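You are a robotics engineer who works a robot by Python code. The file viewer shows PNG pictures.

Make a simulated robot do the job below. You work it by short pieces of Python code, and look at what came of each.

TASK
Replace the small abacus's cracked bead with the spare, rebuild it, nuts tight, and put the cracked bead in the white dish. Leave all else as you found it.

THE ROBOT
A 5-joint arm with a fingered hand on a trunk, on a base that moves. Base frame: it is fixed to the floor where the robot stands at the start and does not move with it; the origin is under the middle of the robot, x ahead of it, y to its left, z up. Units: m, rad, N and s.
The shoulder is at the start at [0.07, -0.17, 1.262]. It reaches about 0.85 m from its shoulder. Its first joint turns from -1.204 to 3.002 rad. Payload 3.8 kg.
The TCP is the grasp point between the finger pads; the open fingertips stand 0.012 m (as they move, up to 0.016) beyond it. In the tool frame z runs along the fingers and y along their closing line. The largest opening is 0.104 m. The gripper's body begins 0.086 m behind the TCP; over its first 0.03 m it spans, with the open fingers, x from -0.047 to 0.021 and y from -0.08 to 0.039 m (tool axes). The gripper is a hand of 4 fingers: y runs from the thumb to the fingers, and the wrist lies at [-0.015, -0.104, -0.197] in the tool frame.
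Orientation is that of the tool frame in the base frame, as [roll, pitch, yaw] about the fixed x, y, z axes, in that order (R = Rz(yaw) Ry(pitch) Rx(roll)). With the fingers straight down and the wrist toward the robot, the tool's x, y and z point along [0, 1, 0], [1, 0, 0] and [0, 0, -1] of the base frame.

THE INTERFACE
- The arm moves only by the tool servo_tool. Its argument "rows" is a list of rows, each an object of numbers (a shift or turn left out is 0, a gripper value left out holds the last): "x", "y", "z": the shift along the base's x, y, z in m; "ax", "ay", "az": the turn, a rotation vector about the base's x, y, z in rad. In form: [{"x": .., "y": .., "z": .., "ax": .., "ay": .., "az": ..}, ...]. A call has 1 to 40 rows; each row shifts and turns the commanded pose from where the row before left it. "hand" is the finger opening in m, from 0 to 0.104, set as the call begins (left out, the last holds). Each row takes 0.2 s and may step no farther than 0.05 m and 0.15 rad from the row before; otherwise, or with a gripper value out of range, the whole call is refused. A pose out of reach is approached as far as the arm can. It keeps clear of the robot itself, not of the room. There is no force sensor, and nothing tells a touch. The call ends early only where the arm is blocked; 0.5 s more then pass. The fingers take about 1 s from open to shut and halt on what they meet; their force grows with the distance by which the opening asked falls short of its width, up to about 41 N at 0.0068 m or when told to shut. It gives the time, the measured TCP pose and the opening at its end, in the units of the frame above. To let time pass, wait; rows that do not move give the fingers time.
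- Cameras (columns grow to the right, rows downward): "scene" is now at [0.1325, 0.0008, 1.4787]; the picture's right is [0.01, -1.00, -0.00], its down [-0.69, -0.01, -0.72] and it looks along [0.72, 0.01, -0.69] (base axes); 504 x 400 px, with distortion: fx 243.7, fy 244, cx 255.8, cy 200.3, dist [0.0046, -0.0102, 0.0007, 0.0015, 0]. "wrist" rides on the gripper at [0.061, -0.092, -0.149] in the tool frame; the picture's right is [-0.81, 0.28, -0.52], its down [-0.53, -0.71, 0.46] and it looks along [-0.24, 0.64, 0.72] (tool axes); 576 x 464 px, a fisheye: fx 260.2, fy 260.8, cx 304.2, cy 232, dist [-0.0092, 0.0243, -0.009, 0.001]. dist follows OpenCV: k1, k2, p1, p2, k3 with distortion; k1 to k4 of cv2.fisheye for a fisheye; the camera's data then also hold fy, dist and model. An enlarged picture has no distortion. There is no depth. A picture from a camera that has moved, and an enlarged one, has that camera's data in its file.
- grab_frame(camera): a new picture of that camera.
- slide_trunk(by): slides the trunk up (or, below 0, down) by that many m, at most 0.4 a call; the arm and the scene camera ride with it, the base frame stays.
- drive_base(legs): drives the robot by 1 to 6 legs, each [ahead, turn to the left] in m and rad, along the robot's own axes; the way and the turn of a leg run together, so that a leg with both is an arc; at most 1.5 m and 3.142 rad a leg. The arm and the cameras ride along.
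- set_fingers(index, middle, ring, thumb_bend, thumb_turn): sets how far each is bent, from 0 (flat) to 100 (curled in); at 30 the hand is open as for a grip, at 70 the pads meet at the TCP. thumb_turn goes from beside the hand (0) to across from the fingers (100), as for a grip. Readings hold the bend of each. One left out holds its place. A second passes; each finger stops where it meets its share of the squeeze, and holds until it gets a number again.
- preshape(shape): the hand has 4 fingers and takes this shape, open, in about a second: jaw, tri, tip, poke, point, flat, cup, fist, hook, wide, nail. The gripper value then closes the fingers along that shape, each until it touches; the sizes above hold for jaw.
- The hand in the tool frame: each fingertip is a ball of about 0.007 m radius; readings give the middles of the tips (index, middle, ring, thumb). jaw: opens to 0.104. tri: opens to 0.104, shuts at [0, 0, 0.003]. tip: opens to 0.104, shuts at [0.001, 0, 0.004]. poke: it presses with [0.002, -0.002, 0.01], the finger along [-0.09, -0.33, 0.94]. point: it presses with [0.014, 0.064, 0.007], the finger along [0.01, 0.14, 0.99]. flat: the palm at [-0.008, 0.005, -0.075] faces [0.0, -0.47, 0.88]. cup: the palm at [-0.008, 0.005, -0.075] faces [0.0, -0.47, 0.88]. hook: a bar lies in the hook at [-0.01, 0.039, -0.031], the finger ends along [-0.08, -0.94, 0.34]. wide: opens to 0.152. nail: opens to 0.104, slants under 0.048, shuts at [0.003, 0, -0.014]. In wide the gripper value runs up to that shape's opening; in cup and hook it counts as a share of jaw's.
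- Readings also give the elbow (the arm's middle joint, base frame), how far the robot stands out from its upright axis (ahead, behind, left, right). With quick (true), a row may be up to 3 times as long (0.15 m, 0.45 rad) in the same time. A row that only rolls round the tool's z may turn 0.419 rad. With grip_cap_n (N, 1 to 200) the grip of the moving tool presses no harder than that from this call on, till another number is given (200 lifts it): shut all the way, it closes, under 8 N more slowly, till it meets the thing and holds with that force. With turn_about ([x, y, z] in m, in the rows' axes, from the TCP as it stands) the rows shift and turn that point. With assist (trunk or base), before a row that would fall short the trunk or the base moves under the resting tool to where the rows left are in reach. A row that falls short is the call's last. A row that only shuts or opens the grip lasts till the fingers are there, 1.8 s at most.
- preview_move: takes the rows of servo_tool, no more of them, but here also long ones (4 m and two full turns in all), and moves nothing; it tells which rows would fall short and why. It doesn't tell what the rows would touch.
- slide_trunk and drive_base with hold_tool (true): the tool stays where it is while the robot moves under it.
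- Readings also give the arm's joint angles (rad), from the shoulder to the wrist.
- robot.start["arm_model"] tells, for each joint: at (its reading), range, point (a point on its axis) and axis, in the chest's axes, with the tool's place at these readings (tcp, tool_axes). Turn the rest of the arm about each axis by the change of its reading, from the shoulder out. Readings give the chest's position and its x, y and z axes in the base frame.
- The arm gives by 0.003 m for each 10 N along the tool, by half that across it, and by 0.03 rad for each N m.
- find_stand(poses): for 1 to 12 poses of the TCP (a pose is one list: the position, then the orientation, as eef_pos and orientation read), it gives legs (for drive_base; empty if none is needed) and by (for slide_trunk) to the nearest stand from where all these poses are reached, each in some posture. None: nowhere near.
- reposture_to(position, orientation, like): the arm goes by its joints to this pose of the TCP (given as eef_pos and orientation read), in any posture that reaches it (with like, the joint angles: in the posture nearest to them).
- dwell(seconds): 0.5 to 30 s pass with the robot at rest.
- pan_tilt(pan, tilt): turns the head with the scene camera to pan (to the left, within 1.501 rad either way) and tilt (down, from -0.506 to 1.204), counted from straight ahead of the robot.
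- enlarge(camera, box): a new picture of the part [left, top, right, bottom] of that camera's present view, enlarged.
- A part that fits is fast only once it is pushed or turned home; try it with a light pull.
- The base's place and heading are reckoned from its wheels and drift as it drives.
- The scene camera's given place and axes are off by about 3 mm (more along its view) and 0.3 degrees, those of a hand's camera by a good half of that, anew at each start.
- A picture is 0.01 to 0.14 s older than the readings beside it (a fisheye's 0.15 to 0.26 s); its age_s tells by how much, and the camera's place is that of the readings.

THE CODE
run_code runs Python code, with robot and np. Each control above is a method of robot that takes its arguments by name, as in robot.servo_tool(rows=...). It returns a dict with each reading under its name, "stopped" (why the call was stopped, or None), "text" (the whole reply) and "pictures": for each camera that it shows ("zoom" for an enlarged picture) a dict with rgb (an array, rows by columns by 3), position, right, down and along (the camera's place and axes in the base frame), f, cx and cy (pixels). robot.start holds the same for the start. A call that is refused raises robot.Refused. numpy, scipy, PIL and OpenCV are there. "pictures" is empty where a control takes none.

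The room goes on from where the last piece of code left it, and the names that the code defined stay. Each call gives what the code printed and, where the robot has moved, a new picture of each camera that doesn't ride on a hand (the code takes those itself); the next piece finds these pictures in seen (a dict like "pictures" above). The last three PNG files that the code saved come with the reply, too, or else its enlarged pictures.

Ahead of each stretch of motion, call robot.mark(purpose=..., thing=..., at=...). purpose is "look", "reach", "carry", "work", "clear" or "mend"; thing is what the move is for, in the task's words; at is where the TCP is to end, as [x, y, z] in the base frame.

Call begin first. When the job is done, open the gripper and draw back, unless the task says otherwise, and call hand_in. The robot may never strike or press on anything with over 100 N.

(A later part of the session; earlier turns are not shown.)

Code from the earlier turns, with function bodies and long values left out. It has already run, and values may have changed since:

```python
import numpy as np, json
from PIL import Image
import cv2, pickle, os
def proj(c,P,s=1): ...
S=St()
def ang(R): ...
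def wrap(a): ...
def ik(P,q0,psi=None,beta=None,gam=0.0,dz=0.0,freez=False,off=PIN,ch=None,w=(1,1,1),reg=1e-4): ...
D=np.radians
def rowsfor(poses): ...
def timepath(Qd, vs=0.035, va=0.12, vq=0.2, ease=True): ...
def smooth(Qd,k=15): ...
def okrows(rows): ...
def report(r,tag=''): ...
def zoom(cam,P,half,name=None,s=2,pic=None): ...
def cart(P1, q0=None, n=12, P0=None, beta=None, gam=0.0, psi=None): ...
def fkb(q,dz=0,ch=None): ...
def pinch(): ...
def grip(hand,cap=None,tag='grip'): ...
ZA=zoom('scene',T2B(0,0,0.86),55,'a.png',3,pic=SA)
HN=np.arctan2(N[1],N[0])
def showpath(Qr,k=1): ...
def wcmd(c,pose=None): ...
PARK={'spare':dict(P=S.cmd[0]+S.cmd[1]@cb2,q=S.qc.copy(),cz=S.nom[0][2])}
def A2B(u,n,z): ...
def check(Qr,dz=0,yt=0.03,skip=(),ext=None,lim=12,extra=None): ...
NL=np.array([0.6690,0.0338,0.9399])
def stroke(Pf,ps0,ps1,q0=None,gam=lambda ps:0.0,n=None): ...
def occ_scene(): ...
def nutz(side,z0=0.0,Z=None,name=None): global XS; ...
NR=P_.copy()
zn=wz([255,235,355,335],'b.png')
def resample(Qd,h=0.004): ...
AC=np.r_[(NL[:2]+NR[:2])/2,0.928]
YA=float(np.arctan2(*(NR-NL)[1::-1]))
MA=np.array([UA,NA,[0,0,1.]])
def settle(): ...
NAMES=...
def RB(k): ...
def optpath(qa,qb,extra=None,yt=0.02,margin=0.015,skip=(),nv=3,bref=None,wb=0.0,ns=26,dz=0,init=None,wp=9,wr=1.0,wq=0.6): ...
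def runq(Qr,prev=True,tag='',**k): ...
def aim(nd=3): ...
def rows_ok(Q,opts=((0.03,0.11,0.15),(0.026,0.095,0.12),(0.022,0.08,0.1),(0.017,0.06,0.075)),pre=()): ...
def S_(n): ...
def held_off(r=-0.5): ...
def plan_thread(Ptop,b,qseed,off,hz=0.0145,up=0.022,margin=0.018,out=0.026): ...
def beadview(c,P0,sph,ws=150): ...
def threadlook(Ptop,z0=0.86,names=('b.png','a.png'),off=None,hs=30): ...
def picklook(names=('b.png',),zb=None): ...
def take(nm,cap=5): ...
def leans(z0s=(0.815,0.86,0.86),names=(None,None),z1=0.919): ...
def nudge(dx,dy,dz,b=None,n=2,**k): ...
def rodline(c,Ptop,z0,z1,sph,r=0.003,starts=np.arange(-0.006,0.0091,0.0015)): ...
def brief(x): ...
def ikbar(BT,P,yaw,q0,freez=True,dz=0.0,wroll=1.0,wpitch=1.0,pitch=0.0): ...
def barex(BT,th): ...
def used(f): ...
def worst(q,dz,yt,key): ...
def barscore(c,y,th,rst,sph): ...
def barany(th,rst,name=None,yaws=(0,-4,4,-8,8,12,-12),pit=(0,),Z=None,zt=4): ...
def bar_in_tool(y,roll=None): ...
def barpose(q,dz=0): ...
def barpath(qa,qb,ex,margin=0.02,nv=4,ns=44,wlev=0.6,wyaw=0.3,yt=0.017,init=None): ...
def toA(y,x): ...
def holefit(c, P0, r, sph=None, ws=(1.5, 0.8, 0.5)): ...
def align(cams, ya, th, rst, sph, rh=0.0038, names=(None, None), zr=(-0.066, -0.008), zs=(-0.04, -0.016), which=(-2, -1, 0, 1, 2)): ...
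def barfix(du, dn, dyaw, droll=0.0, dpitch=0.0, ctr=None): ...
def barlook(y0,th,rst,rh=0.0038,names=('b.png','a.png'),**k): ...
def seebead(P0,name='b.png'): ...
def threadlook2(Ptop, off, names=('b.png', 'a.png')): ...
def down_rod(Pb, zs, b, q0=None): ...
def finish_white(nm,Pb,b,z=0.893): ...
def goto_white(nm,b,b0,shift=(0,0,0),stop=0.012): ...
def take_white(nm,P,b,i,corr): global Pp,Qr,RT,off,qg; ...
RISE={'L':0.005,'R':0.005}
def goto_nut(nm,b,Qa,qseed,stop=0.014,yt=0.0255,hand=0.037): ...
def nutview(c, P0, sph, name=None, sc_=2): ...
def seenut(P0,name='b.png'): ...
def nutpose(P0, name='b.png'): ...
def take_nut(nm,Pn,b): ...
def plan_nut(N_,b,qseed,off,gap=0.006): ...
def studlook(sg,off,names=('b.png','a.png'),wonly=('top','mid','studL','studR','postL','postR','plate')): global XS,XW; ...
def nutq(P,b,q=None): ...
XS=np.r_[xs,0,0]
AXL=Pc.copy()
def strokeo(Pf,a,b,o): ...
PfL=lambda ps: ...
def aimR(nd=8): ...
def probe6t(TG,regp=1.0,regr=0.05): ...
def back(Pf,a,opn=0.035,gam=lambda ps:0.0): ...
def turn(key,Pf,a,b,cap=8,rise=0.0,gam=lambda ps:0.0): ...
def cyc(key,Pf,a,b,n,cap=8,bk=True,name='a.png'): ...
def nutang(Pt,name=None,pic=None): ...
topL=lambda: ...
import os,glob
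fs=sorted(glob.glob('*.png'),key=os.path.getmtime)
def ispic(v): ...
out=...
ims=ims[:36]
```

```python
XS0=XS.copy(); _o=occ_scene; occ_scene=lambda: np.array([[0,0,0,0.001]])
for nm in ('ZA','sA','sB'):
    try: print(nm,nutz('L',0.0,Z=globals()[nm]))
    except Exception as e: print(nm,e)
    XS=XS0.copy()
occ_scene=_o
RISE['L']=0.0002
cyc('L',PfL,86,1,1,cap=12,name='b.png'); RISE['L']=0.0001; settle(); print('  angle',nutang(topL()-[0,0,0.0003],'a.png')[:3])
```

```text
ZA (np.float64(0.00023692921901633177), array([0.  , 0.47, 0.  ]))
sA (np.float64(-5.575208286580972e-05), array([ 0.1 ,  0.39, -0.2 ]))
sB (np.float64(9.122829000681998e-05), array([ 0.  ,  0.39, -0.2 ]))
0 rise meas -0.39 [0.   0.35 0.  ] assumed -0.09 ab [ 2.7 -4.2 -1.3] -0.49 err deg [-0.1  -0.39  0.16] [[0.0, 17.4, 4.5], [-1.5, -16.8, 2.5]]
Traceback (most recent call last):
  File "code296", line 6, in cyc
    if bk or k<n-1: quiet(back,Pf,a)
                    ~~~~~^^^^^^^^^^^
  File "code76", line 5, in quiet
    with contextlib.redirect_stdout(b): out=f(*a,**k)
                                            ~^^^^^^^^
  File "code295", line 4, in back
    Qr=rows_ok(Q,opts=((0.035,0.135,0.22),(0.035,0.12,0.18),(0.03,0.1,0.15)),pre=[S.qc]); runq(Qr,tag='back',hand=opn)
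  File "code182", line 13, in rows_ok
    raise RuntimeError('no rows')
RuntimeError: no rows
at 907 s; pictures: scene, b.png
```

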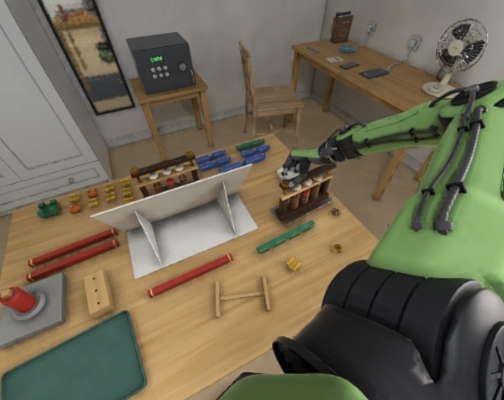

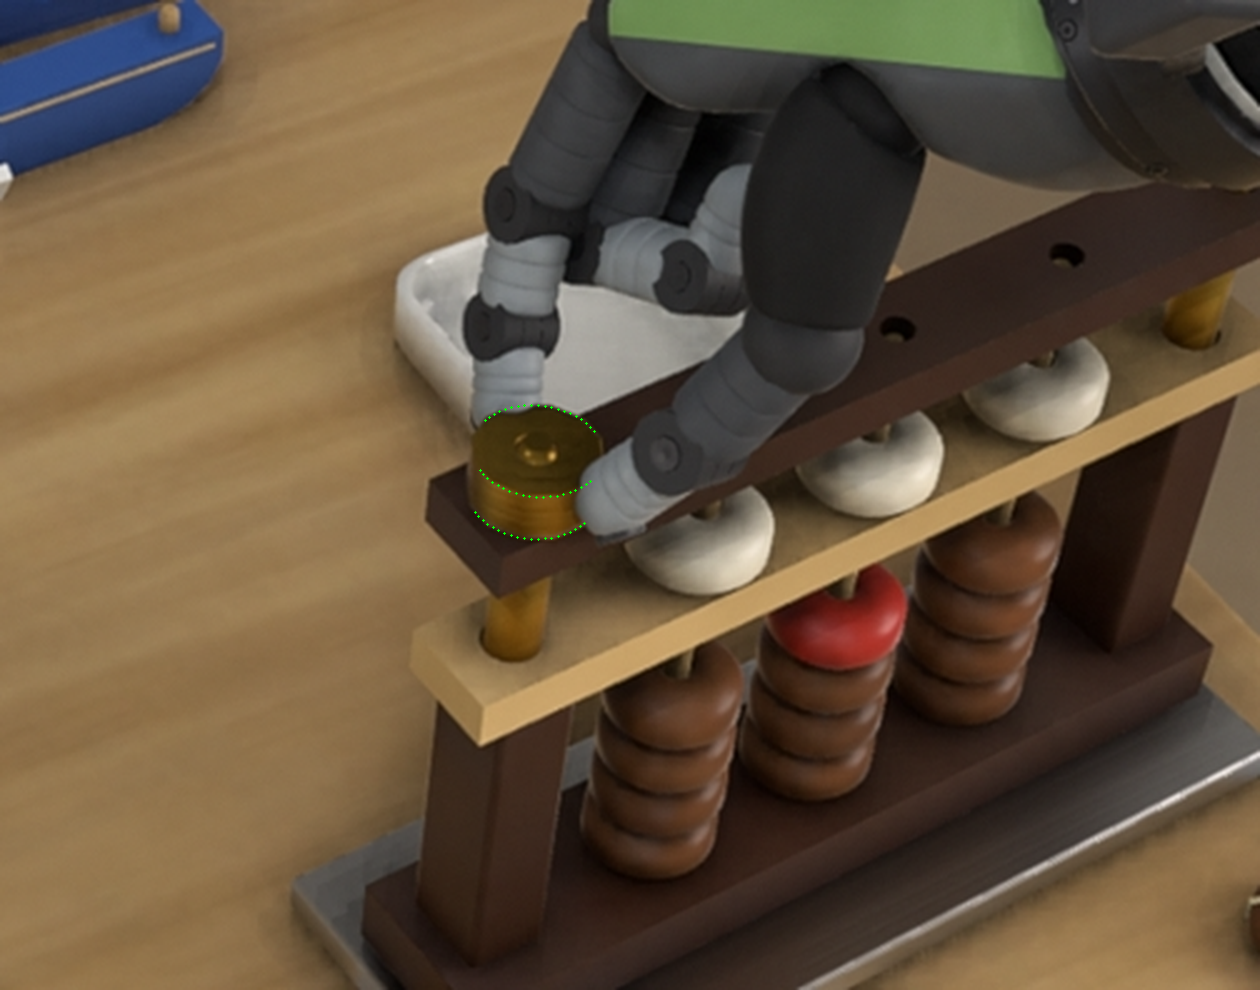

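```python
print(S.r['text']); print('cmd',S.cmd[0],np.degrees(ang(S.cmd[1])),'meas',S.p,np.degrees(ang(S.R)),S.qc,S.q)
print(aim(2)[0]); print(okrows([{}]))
cur=np.degrees(wrap(ang(S.cmd[1])[0]-HN)); Q=stroke(PfL,cur,86); Qr=[S.qc]+timepath(Q,va=0.12,vq=0.18); print(okrows(rowsfor([fkb(q) for q in Qr])))
W=zoom('wrist',NL,55); Image.fromarray(W['rgb']).resize((900,900),Image.LANCZOS).save('a.png')
Z=zoom('scene',A2B(-0.073,0,0.008)+XS[:3]-AC,24); Image.fromarray(Z['rgb']).resize((1008,800),Image.LANCZOS).save('b.png')
```

```text
time: 907.2
eef_pos: [0.6736, 0.0299, 0.9392]
orientation: [3.137, -0.491, 2.276]
opening: 0.0194
shape: tip
bend: [62.0, 100.0, 100.0, 63.0, 100.0]
fingertips: [[0.0, 0.0174, 0.0045], [-0.0082, -0.0018, -0.0597], [-0.0253, -0.0038, -0.0644], [-0.0015, -0.0168, 0.0025]]
joint angles: [-0.768, 1.749, 0.0, 1.407, 0.0, 0.447, 2.19]
elbow: [0.4687, -0.2283, 1.2892]
joints allow a turn about the tool's z of: [0.0, 0.0]
trunk travel left (down, up): [-0.716, 0.224]
robot x, y, heading: [-0.0002, 0.0026, 0.866]
stands out: [0.503, 0.272, 0.309, 0.631]
chest position: [0.0016, -0.0011, 1.2653]
chest axes: [[0.6511, 0.759, -0.0001], [-0.759, 0.6511, 0.0019], [0.0015, -0.0012, 1.0]]
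head pan, tilt: [-0.721, 0.85]
cmd [0.671  0.0328 0.9398] [40.1213 28.458   0.    ] meas [0.6736 0.0299 0.9392] [40.2811 28.1325 -0.2321] [-0.7659  1.7549  1.4093  0.4494  2.2053] [-0.768  1.749  1.407  0.447  2.19 ]
[0.6705 0.0326 0.9396]
(True, 'every row is in reach\nfingertips at the last pose, as now bent (base frame): [[0.682, 0.045, 0.936], [0.692, 0.004, 0.987], [0.702, -0.01, 0.985], [0.659, 0.022, 0.937]]')
(True, 'every row is in reach\nfingertips at the last pose, as now bent (base frame): [[0.659, 0.048, 0.936], [0.654, 0.021, 0.997], [0.665, 0.027, 1.009], [0.679, 0.022, 0.939]]')
at 907 s; pictures: scene, a.png, b.png
```

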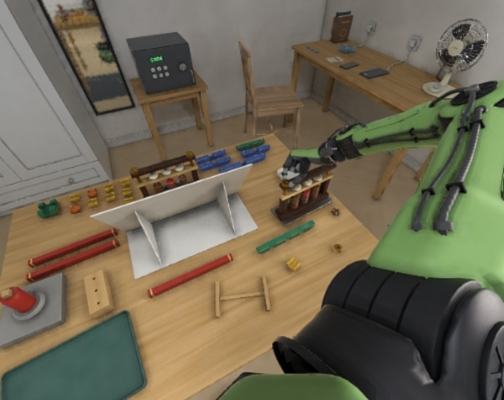

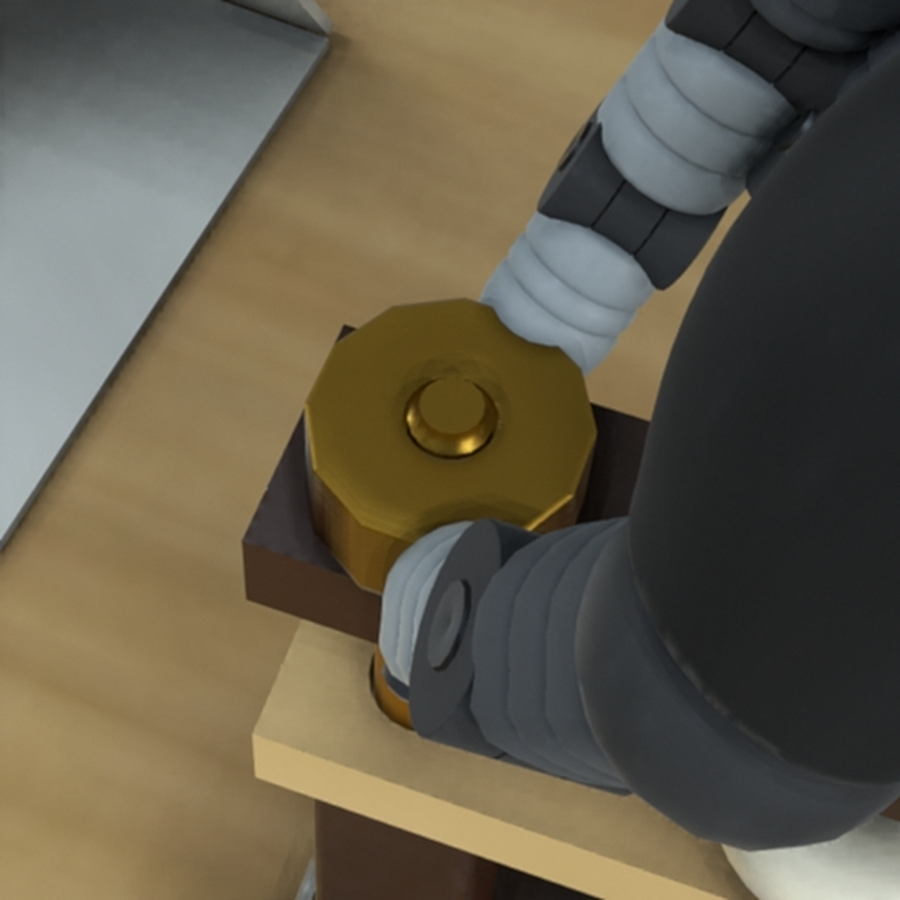

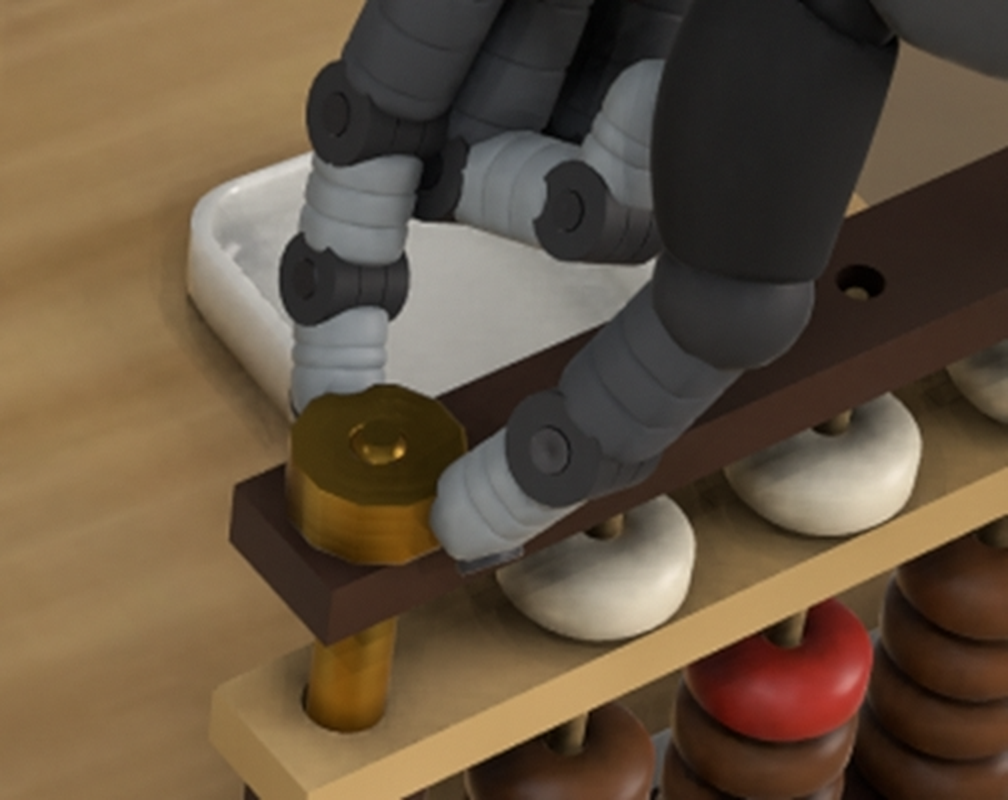

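```python
grip(0.035); settle(); report(S.r)
print('  angle',nutang(topL()-[0,0,0.0003],'a.png')[:3]); print(nutz('L',-0.0003), (MA@(XS[:3]-AC)*1000).round(1),np.degrees(XS[3]-YA).round(2))
```

```text
grip t 908.7 stopped None err mm [ 0.   0.6 -0.5] deg [-0.13 -0.35  0.42] q [-0.768  1.751  1.412  0.443  2.19 ] open 0.0358 chest [-0.0005 -0.0012  1.2645]
[[0.0, 0.0237, 0.0042], [-0.0003, -0.0262, 0.0032]] [56.0, 94.0, 95.0, 55.0, 100.0]
 t 909.2 stopped None err mm [-0.1  1.  -0.5] deg [-0.25 -0.38  0.27] q [-0.768  1.751  1.415  0.44   2.192] open 0.0358 chest [-0.0005 -0.0012  1.2645]
  angle (np.float64(23.2), np.float64(8.56), array([0.4 , 1.83, 0.56]))
(np.float64(-0.00021586170216740015), array([ 0.  ,  0.35, -0.18])) [ 2.7 -4.2 -1.2] -0.5
at 909 s; pictures: scene, a.png
```

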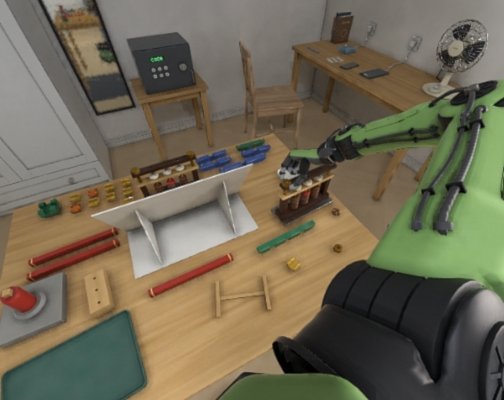

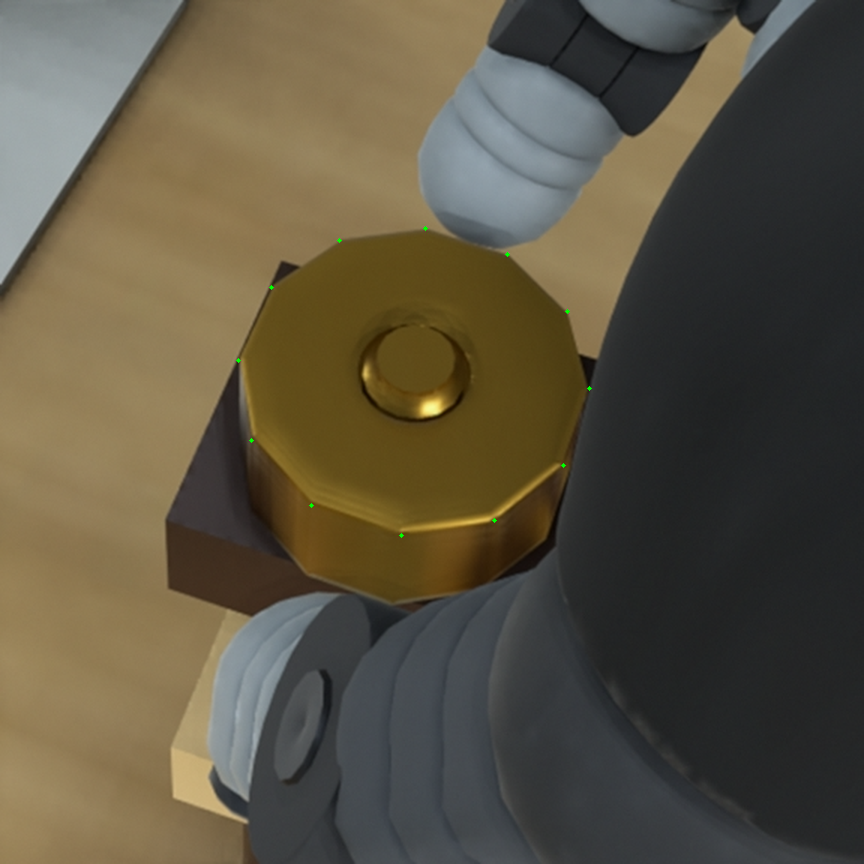

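```python
Wn=zoom('wrist',NL,50)
ims=[]
for k in ('zn','zA','zB','zC','Wn'):
    v=globals()[k]; print(k,np.round(v['position'],4),np.round(v['along'],3),v['f'],v.get('age_s'))
    a=cv2.resize(v['rgb'],(576,576)).copy(); cv2.putText(a,k,(3,24),0,0.9,(255,255,0),2); ims.append(a)
ims.append(ims[0]*0)
Image.fromarray(np.vstack([np.hstack(ims[:3]),np.hstack(ims[3:])])).save('a.png')
```

```text
zn [ 0.6965 -0.1292  1.1008] [ 0.616  0.188 -0.765] 1399.7 0.179
zA [ 0.4701 -0.1854  0.9331] [ 0.352  0.551 -0.757] 1399.7 0.18
zB [ 0.6616 -0.2069  1.0458] [ 0.538  0.668 -0.514] 1399.7 0.196
zC [ 0.6232 -0.104   1.0555] [ 0.066  0.815 -0.576] 1399.7 0.196
Wn [ 0.6104 -0.0389  1.099 ] [ 0.412  0.517 -0.751] 1403.1 0.206
at 909 s; pictures: a.png
```

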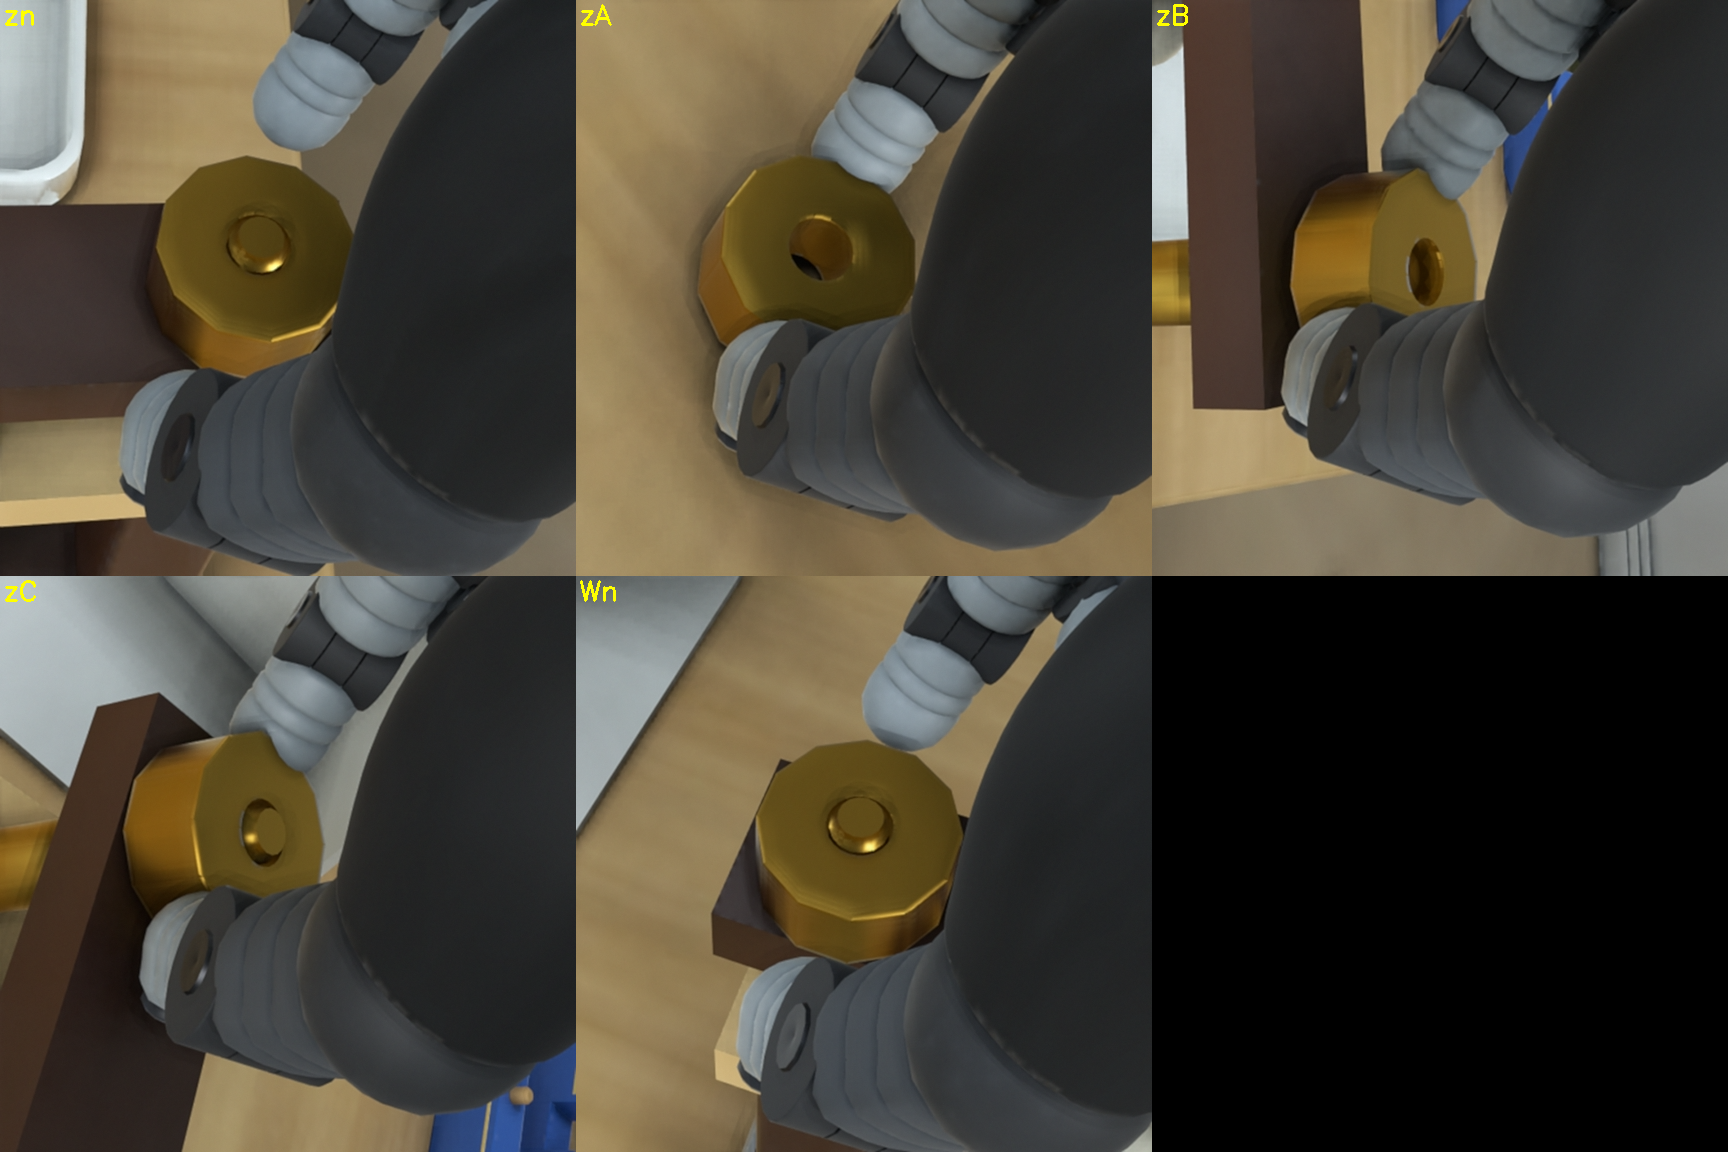

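```python
RISE['L']=0.0
PfLt=lambda ps: np.r_[AXL[:2],NL[2]-0.0042]
def short(key,Pf,a,b,cap,top,name='a.png'):
    cur=np.degrees(wrap(ang(S.cmd[1])[0]-HN))
    p0=pinch(); Q=stroke(lambda ps:p0+(Pf(ps)-p0)*(ps-cur)/(a-cur),cur,a); runq(timepath(Q,va=0.12,vq=0.18),tag='back')
    runq([S.qc]+timepath(stroke(Pf,a,b),va=0.06,vq=0.1),tag='turn',hand=0.0,grip_cap_n=cap); print((S.tips[[0,3]]*1000).round(1).tolist())
    c=wcmd(zoom('wrist',top,45)); print('  held',nutang(top,'b.png',pic=c)[:3])
    grip(0.035); settle(); o=nutang(top,name); print('  angle',o[:3]); return o
o=short('L',PfLt,21,1,15,np.r_[AXL[:2]+[0.0004,0.0015],NL[2]-0.0006])
```

```text
back t 910.6 stopped None err mm [-0.5  1.   0.3] deg [0.13 0.17 0.44] q [-0.84   1.892  1.384  0.52   1.902] open 0.0358 chest [ 0.001  -0.0001  1.2613]
turn t 913.9 stopped None err mm [ 0.4 -1.4 -0.7] deg [-0.03 -0.2   0.67] q [-0.77   1.756  1.408  0.45   2.192] open 0.0175 chest [0.0011 0.0005 1.2628]
[[1.6, 17.3, 5.6], [-1.1, -17.8, 2.4]]
  held (np.float64(23.4), np.float64(7.87), array([-0.66,  1.19,  0.57]))
grip t 915.3 stopped None err mm [-0.2  1.6 -0.5] deg [ 0.04 -0.01  0.27] q [-0.768  1.754  1.414  0.443  2.197] open 0.0376 chest [ 0.0007 -0.0004  1.2626]
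[[-0.0009, 0.0249, 0.0039], [-0.0007, -0.026, 0.0025]] [56.0, 93.0, 96.0, 55.0, 100.0]
  angle (np.float64(23.4), np.float64(8.78), array([-0.07, -0.08,  0.56]))
at 916 s; pictures: scene, b.png, a.png
```

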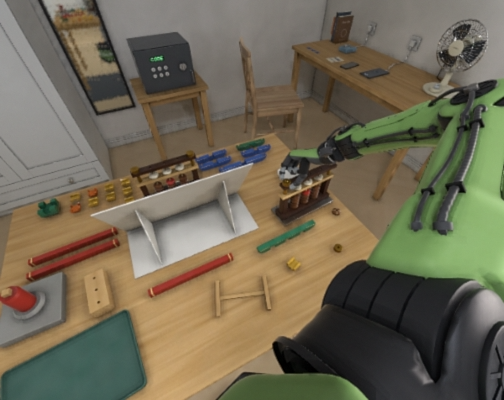

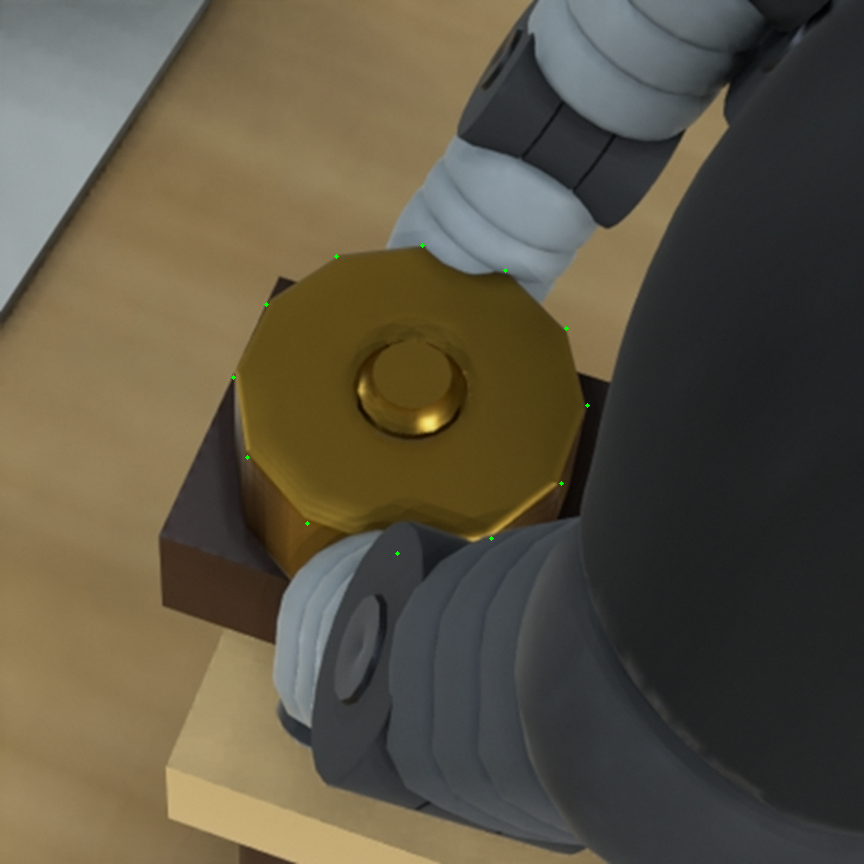

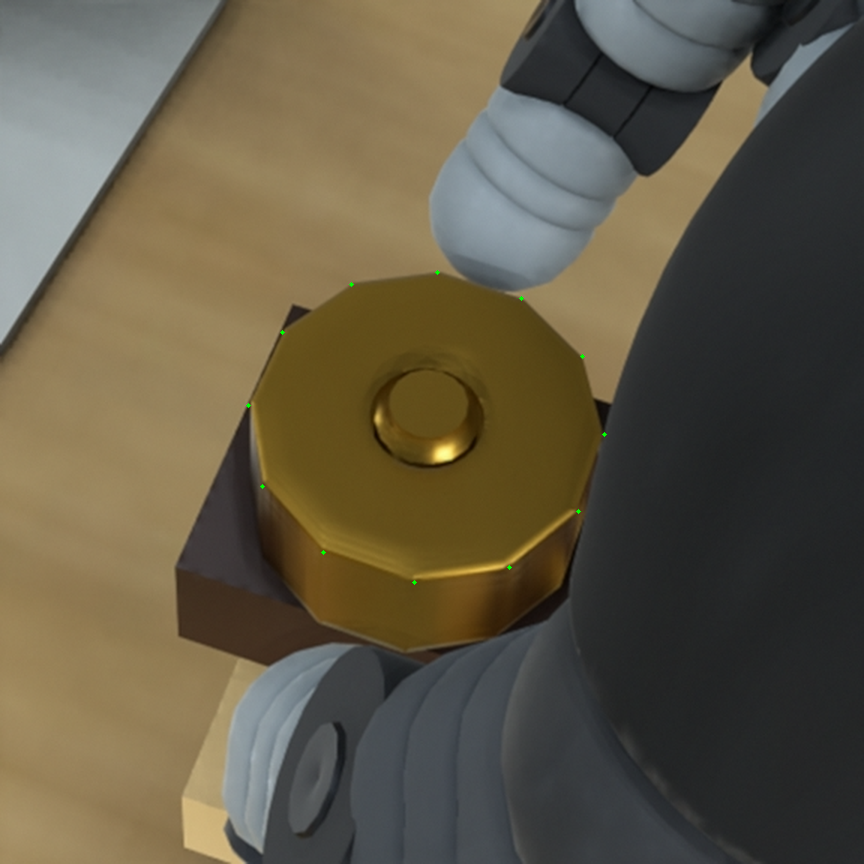

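```python
XS0=XS.copy()
print('orig L',nutang(NL+XS[:3]-AC,'a.png',pic=ZA)[:3],'orig R',nutang(NR,'b.png',pic=zn)[:3])
print(PARK, S.qc, pinch(), np.degrees(ang(S.cmd[1])))
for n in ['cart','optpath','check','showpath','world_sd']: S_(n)
Pg=np.r_[PARK['nutR']['P'][:2],0.7695]
for b in (-10,-5,0,5,10):
    q,_,e=ik(Pg,np.array([-1.05,1.42,1.36,0.53,0.96]),beta=D(b)); q2,_,e2=ik(np.r_[NR[:2],0.9425+0.006+0.009],np.array([-0.94,1.83,0.97,0.55,1.91]),beta=D(b))
    print(b,q,round(e,4),round(np.degrees(wrap(ang(fkb(q)[1])[0]-HN)),1),'|',q2,round(e2,4),round(np.degrees(wrap(ang(fkb(q2)[1])[0]-HN)),1))
```

```text
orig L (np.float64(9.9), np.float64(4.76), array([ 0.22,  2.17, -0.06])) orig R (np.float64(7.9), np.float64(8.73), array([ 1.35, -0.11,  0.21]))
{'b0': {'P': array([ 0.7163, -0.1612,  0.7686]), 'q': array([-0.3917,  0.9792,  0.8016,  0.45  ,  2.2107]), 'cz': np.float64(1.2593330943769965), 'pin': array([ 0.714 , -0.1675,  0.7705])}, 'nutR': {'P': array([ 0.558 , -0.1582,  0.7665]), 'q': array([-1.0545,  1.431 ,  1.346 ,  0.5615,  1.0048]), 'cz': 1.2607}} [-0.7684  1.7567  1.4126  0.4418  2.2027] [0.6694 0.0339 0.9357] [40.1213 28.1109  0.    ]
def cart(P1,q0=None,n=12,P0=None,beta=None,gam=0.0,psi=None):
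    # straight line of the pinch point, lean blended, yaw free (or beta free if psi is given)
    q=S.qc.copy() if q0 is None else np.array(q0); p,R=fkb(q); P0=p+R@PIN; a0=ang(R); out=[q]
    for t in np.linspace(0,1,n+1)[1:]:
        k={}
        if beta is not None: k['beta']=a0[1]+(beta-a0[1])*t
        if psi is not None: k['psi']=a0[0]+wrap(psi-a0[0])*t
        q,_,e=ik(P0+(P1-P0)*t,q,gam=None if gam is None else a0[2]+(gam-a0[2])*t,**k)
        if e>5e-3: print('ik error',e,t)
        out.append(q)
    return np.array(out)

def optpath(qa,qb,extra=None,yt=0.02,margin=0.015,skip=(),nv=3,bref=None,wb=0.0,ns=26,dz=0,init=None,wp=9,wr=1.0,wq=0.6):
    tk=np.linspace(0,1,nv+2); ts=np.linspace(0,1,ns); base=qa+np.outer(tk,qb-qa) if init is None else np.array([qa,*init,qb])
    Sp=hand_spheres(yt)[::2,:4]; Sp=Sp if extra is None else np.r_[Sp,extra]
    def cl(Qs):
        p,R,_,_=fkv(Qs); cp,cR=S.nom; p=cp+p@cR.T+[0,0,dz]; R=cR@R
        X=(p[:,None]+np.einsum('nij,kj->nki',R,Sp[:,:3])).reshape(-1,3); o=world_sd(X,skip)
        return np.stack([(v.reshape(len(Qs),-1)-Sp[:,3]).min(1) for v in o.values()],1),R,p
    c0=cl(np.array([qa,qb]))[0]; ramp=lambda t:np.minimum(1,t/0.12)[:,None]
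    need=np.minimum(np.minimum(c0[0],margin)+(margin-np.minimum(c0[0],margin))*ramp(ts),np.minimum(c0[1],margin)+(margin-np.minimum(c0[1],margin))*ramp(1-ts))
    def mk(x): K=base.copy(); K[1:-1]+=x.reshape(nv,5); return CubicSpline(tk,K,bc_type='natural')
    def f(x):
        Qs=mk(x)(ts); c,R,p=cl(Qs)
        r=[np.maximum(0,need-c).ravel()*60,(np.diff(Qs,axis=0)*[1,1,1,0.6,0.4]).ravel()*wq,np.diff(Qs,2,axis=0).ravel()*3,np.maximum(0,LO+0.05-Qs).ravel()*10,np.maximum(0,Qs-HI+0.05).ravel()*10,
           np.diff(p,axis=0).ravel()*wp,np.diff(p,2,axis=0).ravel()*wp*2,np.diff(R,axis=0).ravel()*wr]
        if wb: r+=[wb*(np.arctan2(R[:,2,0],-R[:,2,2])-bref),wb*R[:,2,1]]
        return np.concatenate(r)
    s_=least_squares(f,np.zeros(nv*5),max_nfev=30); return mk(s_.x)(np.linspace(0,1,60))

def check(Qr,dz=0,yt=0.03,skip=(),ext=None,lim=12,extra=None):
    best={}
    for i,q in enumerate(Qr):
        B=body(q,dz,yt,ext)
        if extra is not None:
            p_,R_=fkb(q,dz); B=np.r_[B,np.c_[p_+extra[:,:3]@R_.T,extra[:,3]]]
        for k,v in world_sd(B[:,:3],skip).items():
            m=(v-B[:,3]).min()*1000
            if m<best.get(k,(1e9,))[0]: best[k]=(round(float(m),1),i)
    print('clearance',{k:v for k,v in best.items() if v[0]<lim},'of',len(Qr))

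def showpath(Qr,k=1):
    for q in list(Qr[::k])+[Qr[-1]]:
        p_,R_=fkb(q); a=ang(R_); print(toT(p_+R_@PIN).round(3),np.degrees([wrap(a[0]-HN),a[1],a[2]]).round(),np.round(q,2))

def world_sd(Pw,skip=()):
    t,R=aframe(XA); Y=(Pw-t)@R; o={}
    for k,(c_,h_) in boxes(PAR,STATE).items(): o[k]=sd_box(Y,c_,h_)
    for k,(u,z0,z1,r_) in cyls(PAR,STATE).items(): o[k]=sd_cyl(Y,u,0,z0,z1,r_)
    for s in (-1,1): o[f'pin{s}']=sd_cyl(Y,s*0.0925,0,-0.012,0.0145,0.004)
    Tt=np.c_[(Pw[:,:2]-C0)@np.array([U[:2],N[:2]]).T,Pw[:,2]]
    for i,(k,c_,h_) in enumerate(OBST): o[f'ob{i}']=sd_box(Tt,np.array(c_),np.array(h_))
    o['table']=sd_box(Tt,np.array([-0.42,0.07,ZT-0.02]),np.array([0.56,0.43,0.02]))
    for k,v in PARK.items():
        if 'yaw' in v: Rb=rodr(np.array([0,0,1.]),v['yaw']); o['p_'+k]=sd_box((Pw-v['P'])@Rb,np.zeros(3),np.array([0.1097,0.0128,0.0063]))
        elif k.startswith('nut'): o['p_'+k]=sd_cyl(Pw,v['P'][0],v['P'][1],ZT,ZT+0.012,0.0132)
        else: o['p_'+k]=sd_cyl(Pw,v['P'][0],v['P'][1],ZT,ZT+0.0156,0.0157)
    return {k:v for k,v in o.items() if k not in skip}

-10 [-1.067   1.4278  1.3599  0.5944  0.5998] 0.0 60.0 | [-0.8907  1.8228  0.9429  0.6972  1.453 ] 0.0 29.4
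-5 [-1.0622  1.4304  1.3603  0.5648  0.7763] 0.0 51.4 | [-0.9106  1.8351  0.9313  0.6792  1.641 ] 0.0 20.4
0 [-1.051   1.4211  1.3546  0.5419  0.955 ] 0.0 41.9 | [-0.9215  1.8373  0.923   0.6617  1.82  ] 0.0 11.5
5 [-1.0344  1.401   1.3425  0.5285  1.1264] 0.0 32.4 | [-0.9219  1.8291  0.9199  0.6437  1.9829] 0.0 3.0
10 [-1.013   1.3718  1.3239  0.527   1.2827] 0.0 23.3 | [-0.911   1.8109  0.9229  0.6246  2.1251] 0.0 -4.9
at 916 s; pictures: a.png, b.png
```

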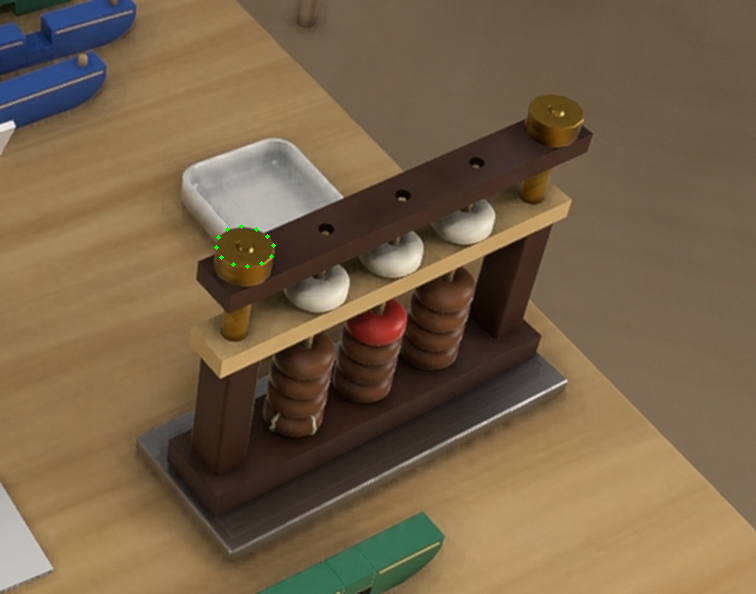

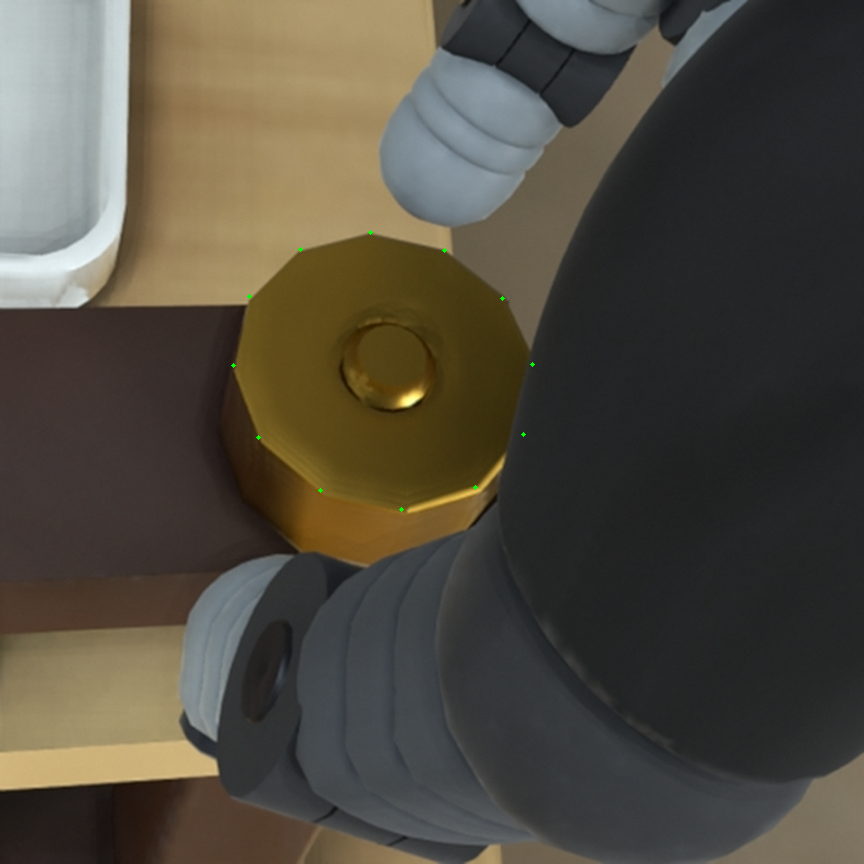

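```python
b=D(-5)
Qa=cart(pinch()+[0,0,0.028],beta=ang(S.cmd[1])[1]-D(4))
Pg=np.r_[PARK['nutR']['P'][:2],0.7695]; qg,_,e=ik(Pg+[0,0,0.014],np.array([-1.0622,1.4304,1.3603,0.5648,0.7763]),beta=b+D(5))
Qb=cart(Pg+[0,0,0.030],q0=qg,beta=b+D(10))[::-1]
Qm=optpath(Qa[-1],Qb[0],None,0.0255,margin=0.02)
Q=smooth(resample(np.r_[Qa,Qm,Qb]),6); Qr=rows_ok(Q,opts=((0.026,0.11,0.15),(0.02,0.08,0.1))); showpath(Qr,2); check(Q[::2],yt=0.0255,lim=16)
```

```text
rows 21
[-0.089  0.003  0.94 ] [ 3. 27. -0.] [-0.77  1.77  1.4   0.48  2.18]
[-0.089  0.003  0.956] [12. 25. -0.] [-0.78  1.83  1.34  0.61  2.11]
[-0.074 -0.009  0.966] [19. 24. -2.] [-0.77  1.81  1.25  0.77  1.97]
[-0.051 -0.037  0.957] [26. 23. -6.] [-0.78  1.74  1.17  0.92  1.79]
[-0.041 -0.065  0.932] [32. 21. -6.] [-0.83  1.7   1.15  0.96  1.65]
[-0.035 -0.091  0.905] [36. 18. -6.] [-0.88  1.67  1.16  0.97  1.51]
[-0.029 -0.117  0.878] [41. 15. -6.] [-0.94  1.64  1.18  0.95  1.37]
[-0.023 -0.144  0.852] [45. 12. -5.] [-0.99  1.61  1.2   0.92  1.23]
[-0.017 -0.172  0.826] [49.  9. -3.] [-1.05  1.58  1.23  0.86  1.09]
[-0.011 -0.201  0.802] [54.  5. -0.] [-1.12  1.56  1.26  0.8   0.95]
[-0.01  -0.204  0.783] [53. -0. -0.] [-1.1   1.5   1.32  0.67  0.86]
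[-0.01  -0.204  0.783] [53. -0. -0.] [-1.1   1.5   1.32  0.67  0.86]
clearance {'top': (6.3, 0), 'nutL': (3.7, 0), 'pin-1': (12.7, 5), 'table': (15.6, 129), 'p_nutR': (9.3, 129)} of 130
at 916 s; pictures: scene
```

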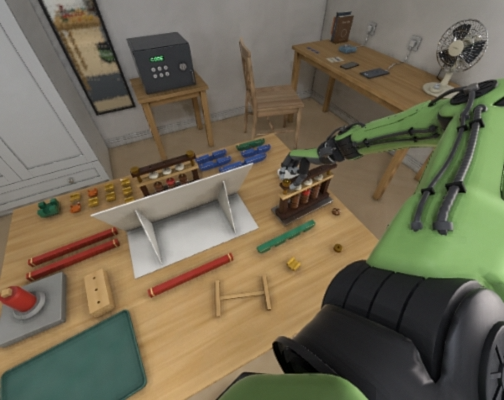

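```python
robot.mark(purpose='reach',thing=NAMES['nutR'],at=Pg.tolist())
runq(Qr,tag='over nutR',hand=0.037); settle()
Pn=seenut(np.r_[PARK['nutR']['P'][:2],0.7725]); print(Pn,Pn-PARK['nutR']['P'])
```

```text
over nutR t 920.4 stopped None err mm [ 0.7 -1.  -0.6] deg [0.26 0.12 0.11] q [-1.096  1.494  1.312  0.681  0.857] open 0.0385 chest [ 0.0007 -0.0004  1.2625]
nut outline pts 58 size 0.01 hole (array([-0.02,  0.02]), np.float64(4.23), 30)
nut top from pinch [  2.7   1.7 -11. ]
[ 0.5607 -0.1564  0.7725] [0.0027 0.0017 0.006 ]
at 921 s; pictures: scene, b.png
```

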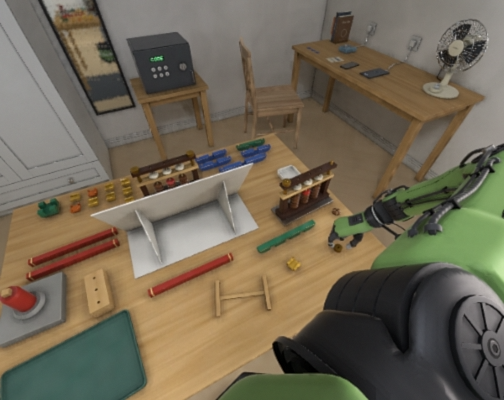

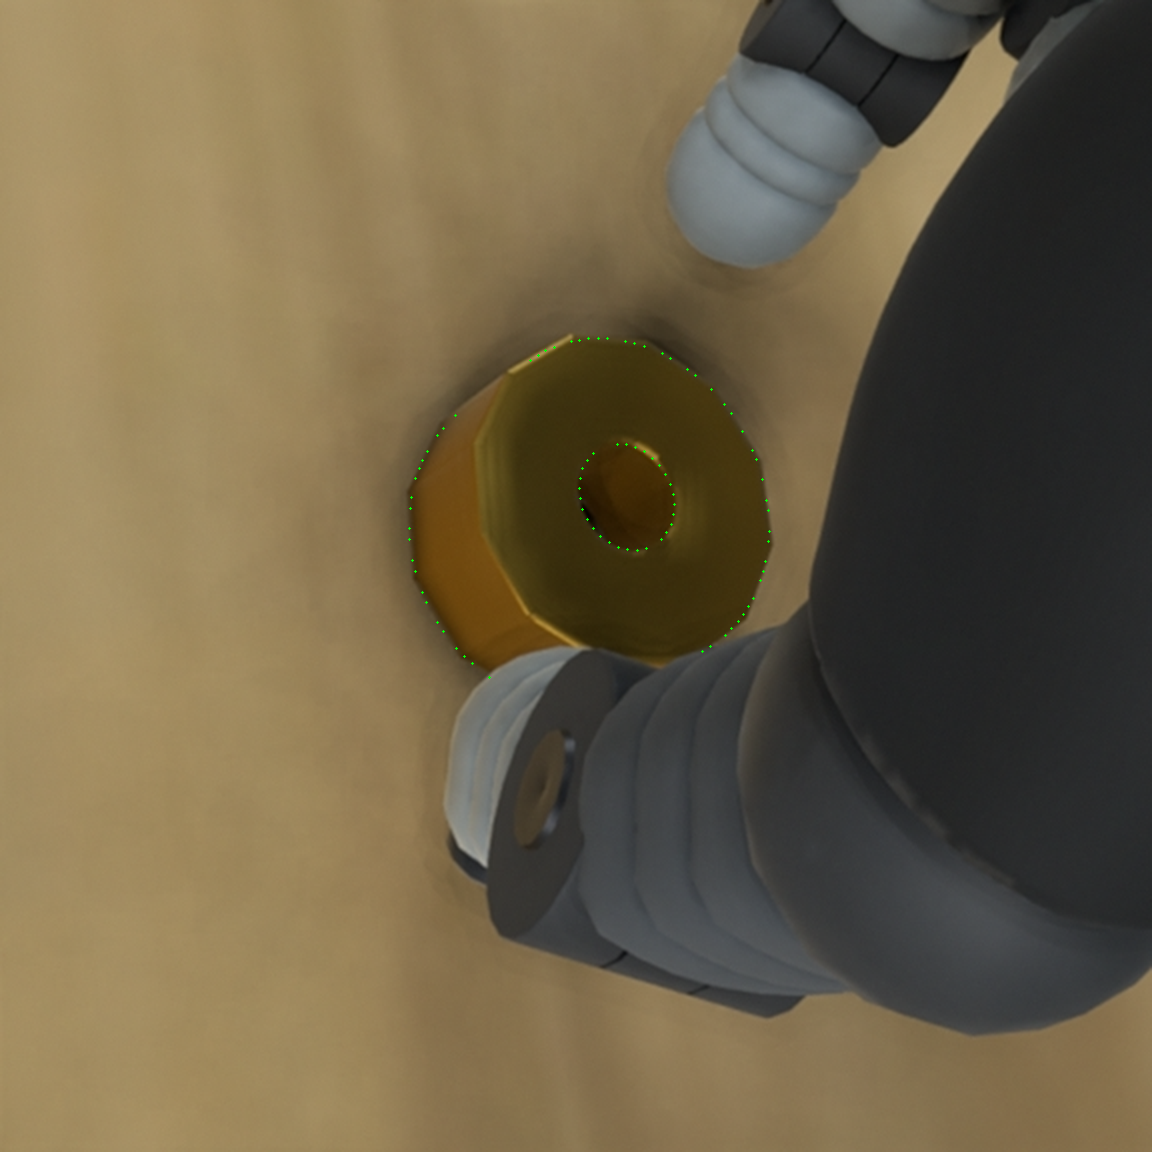

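```python
off=take_nut('nutR',Pn,b); print(off)
W=zoom('wrist',pinch(),55); Image.fromarray(W['rgb']).resize((800,800),Image.LANCZOS).save('a.png')
corr=np.r_[AXL[:2]-NL[:2],0]
Qr,Pp,qg=plan_nut(NR+corr,b,[-0.9106,1.8351,0.9313,0.6792,1.641],off)
```

```text
down t 921.9 stopped None err mm [-0.2 -0.4  1.5] deg [-0.21 -0.04  0.52] q [-1.058  1.426  1.367  0.545  0.787] open 0.0385 chest [ 0.0001 -0.0006  1.2631]
grip t 923.2 stopped None err mm [ 0.3 -0.4  1.6] deg [-0.21 -0.04  0.64] q [-1.058  1.426  1.367  0.545  0.787] open 0.0243 chest [ 0.0002 -0.0007  1.2631]
[[0.0002, 0.0173, 0.0031], [-0.0006, -0.0201, 0.0027]] [63.0, 94.0, 96.0, 60.0, 100.0]
nut outline pts 40 size -0.002 hole (array([ 0.07, -0.25]), np.float64(4.19), 29)
nut top from pinch [-0.5 -0.8  3.3] [ 0.0174 -0.0194]
[ 0.0004 -0.0013  0.0002]
rows 14
[-0.01  -0.201  0.778] [51. -2. -0.] [-1.07  1.47  1.34  0.62  0.85]
[ 0.013 -0.155  0.83 ] [47.  4. -1.] [-1.03  1.58  1.17  0.83  1.09]
[ 0.041 -0.101  0.888] [40.  5. -2.] [-0.95  1.66  1.02  0.94  1.3 ]
[ 0.065 -0.049  0.949] [33.  5. -3.] [-0.87  1.74  0.9   0.99  1.49]
[0.095 0.003 0.965] [19. -3. -0.] [-0.91  1.84  0.9   0.72  1.69]
[0.096 0.004 0.957] [20. -5. -0.] [-0.91  1.84  0.93  0.67  1.66]
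clearance {'pin1': (5.8, 119), 'table': (-1.6, 0)} of 120
at 924 s; pictures: scene, b.png, a.png
```

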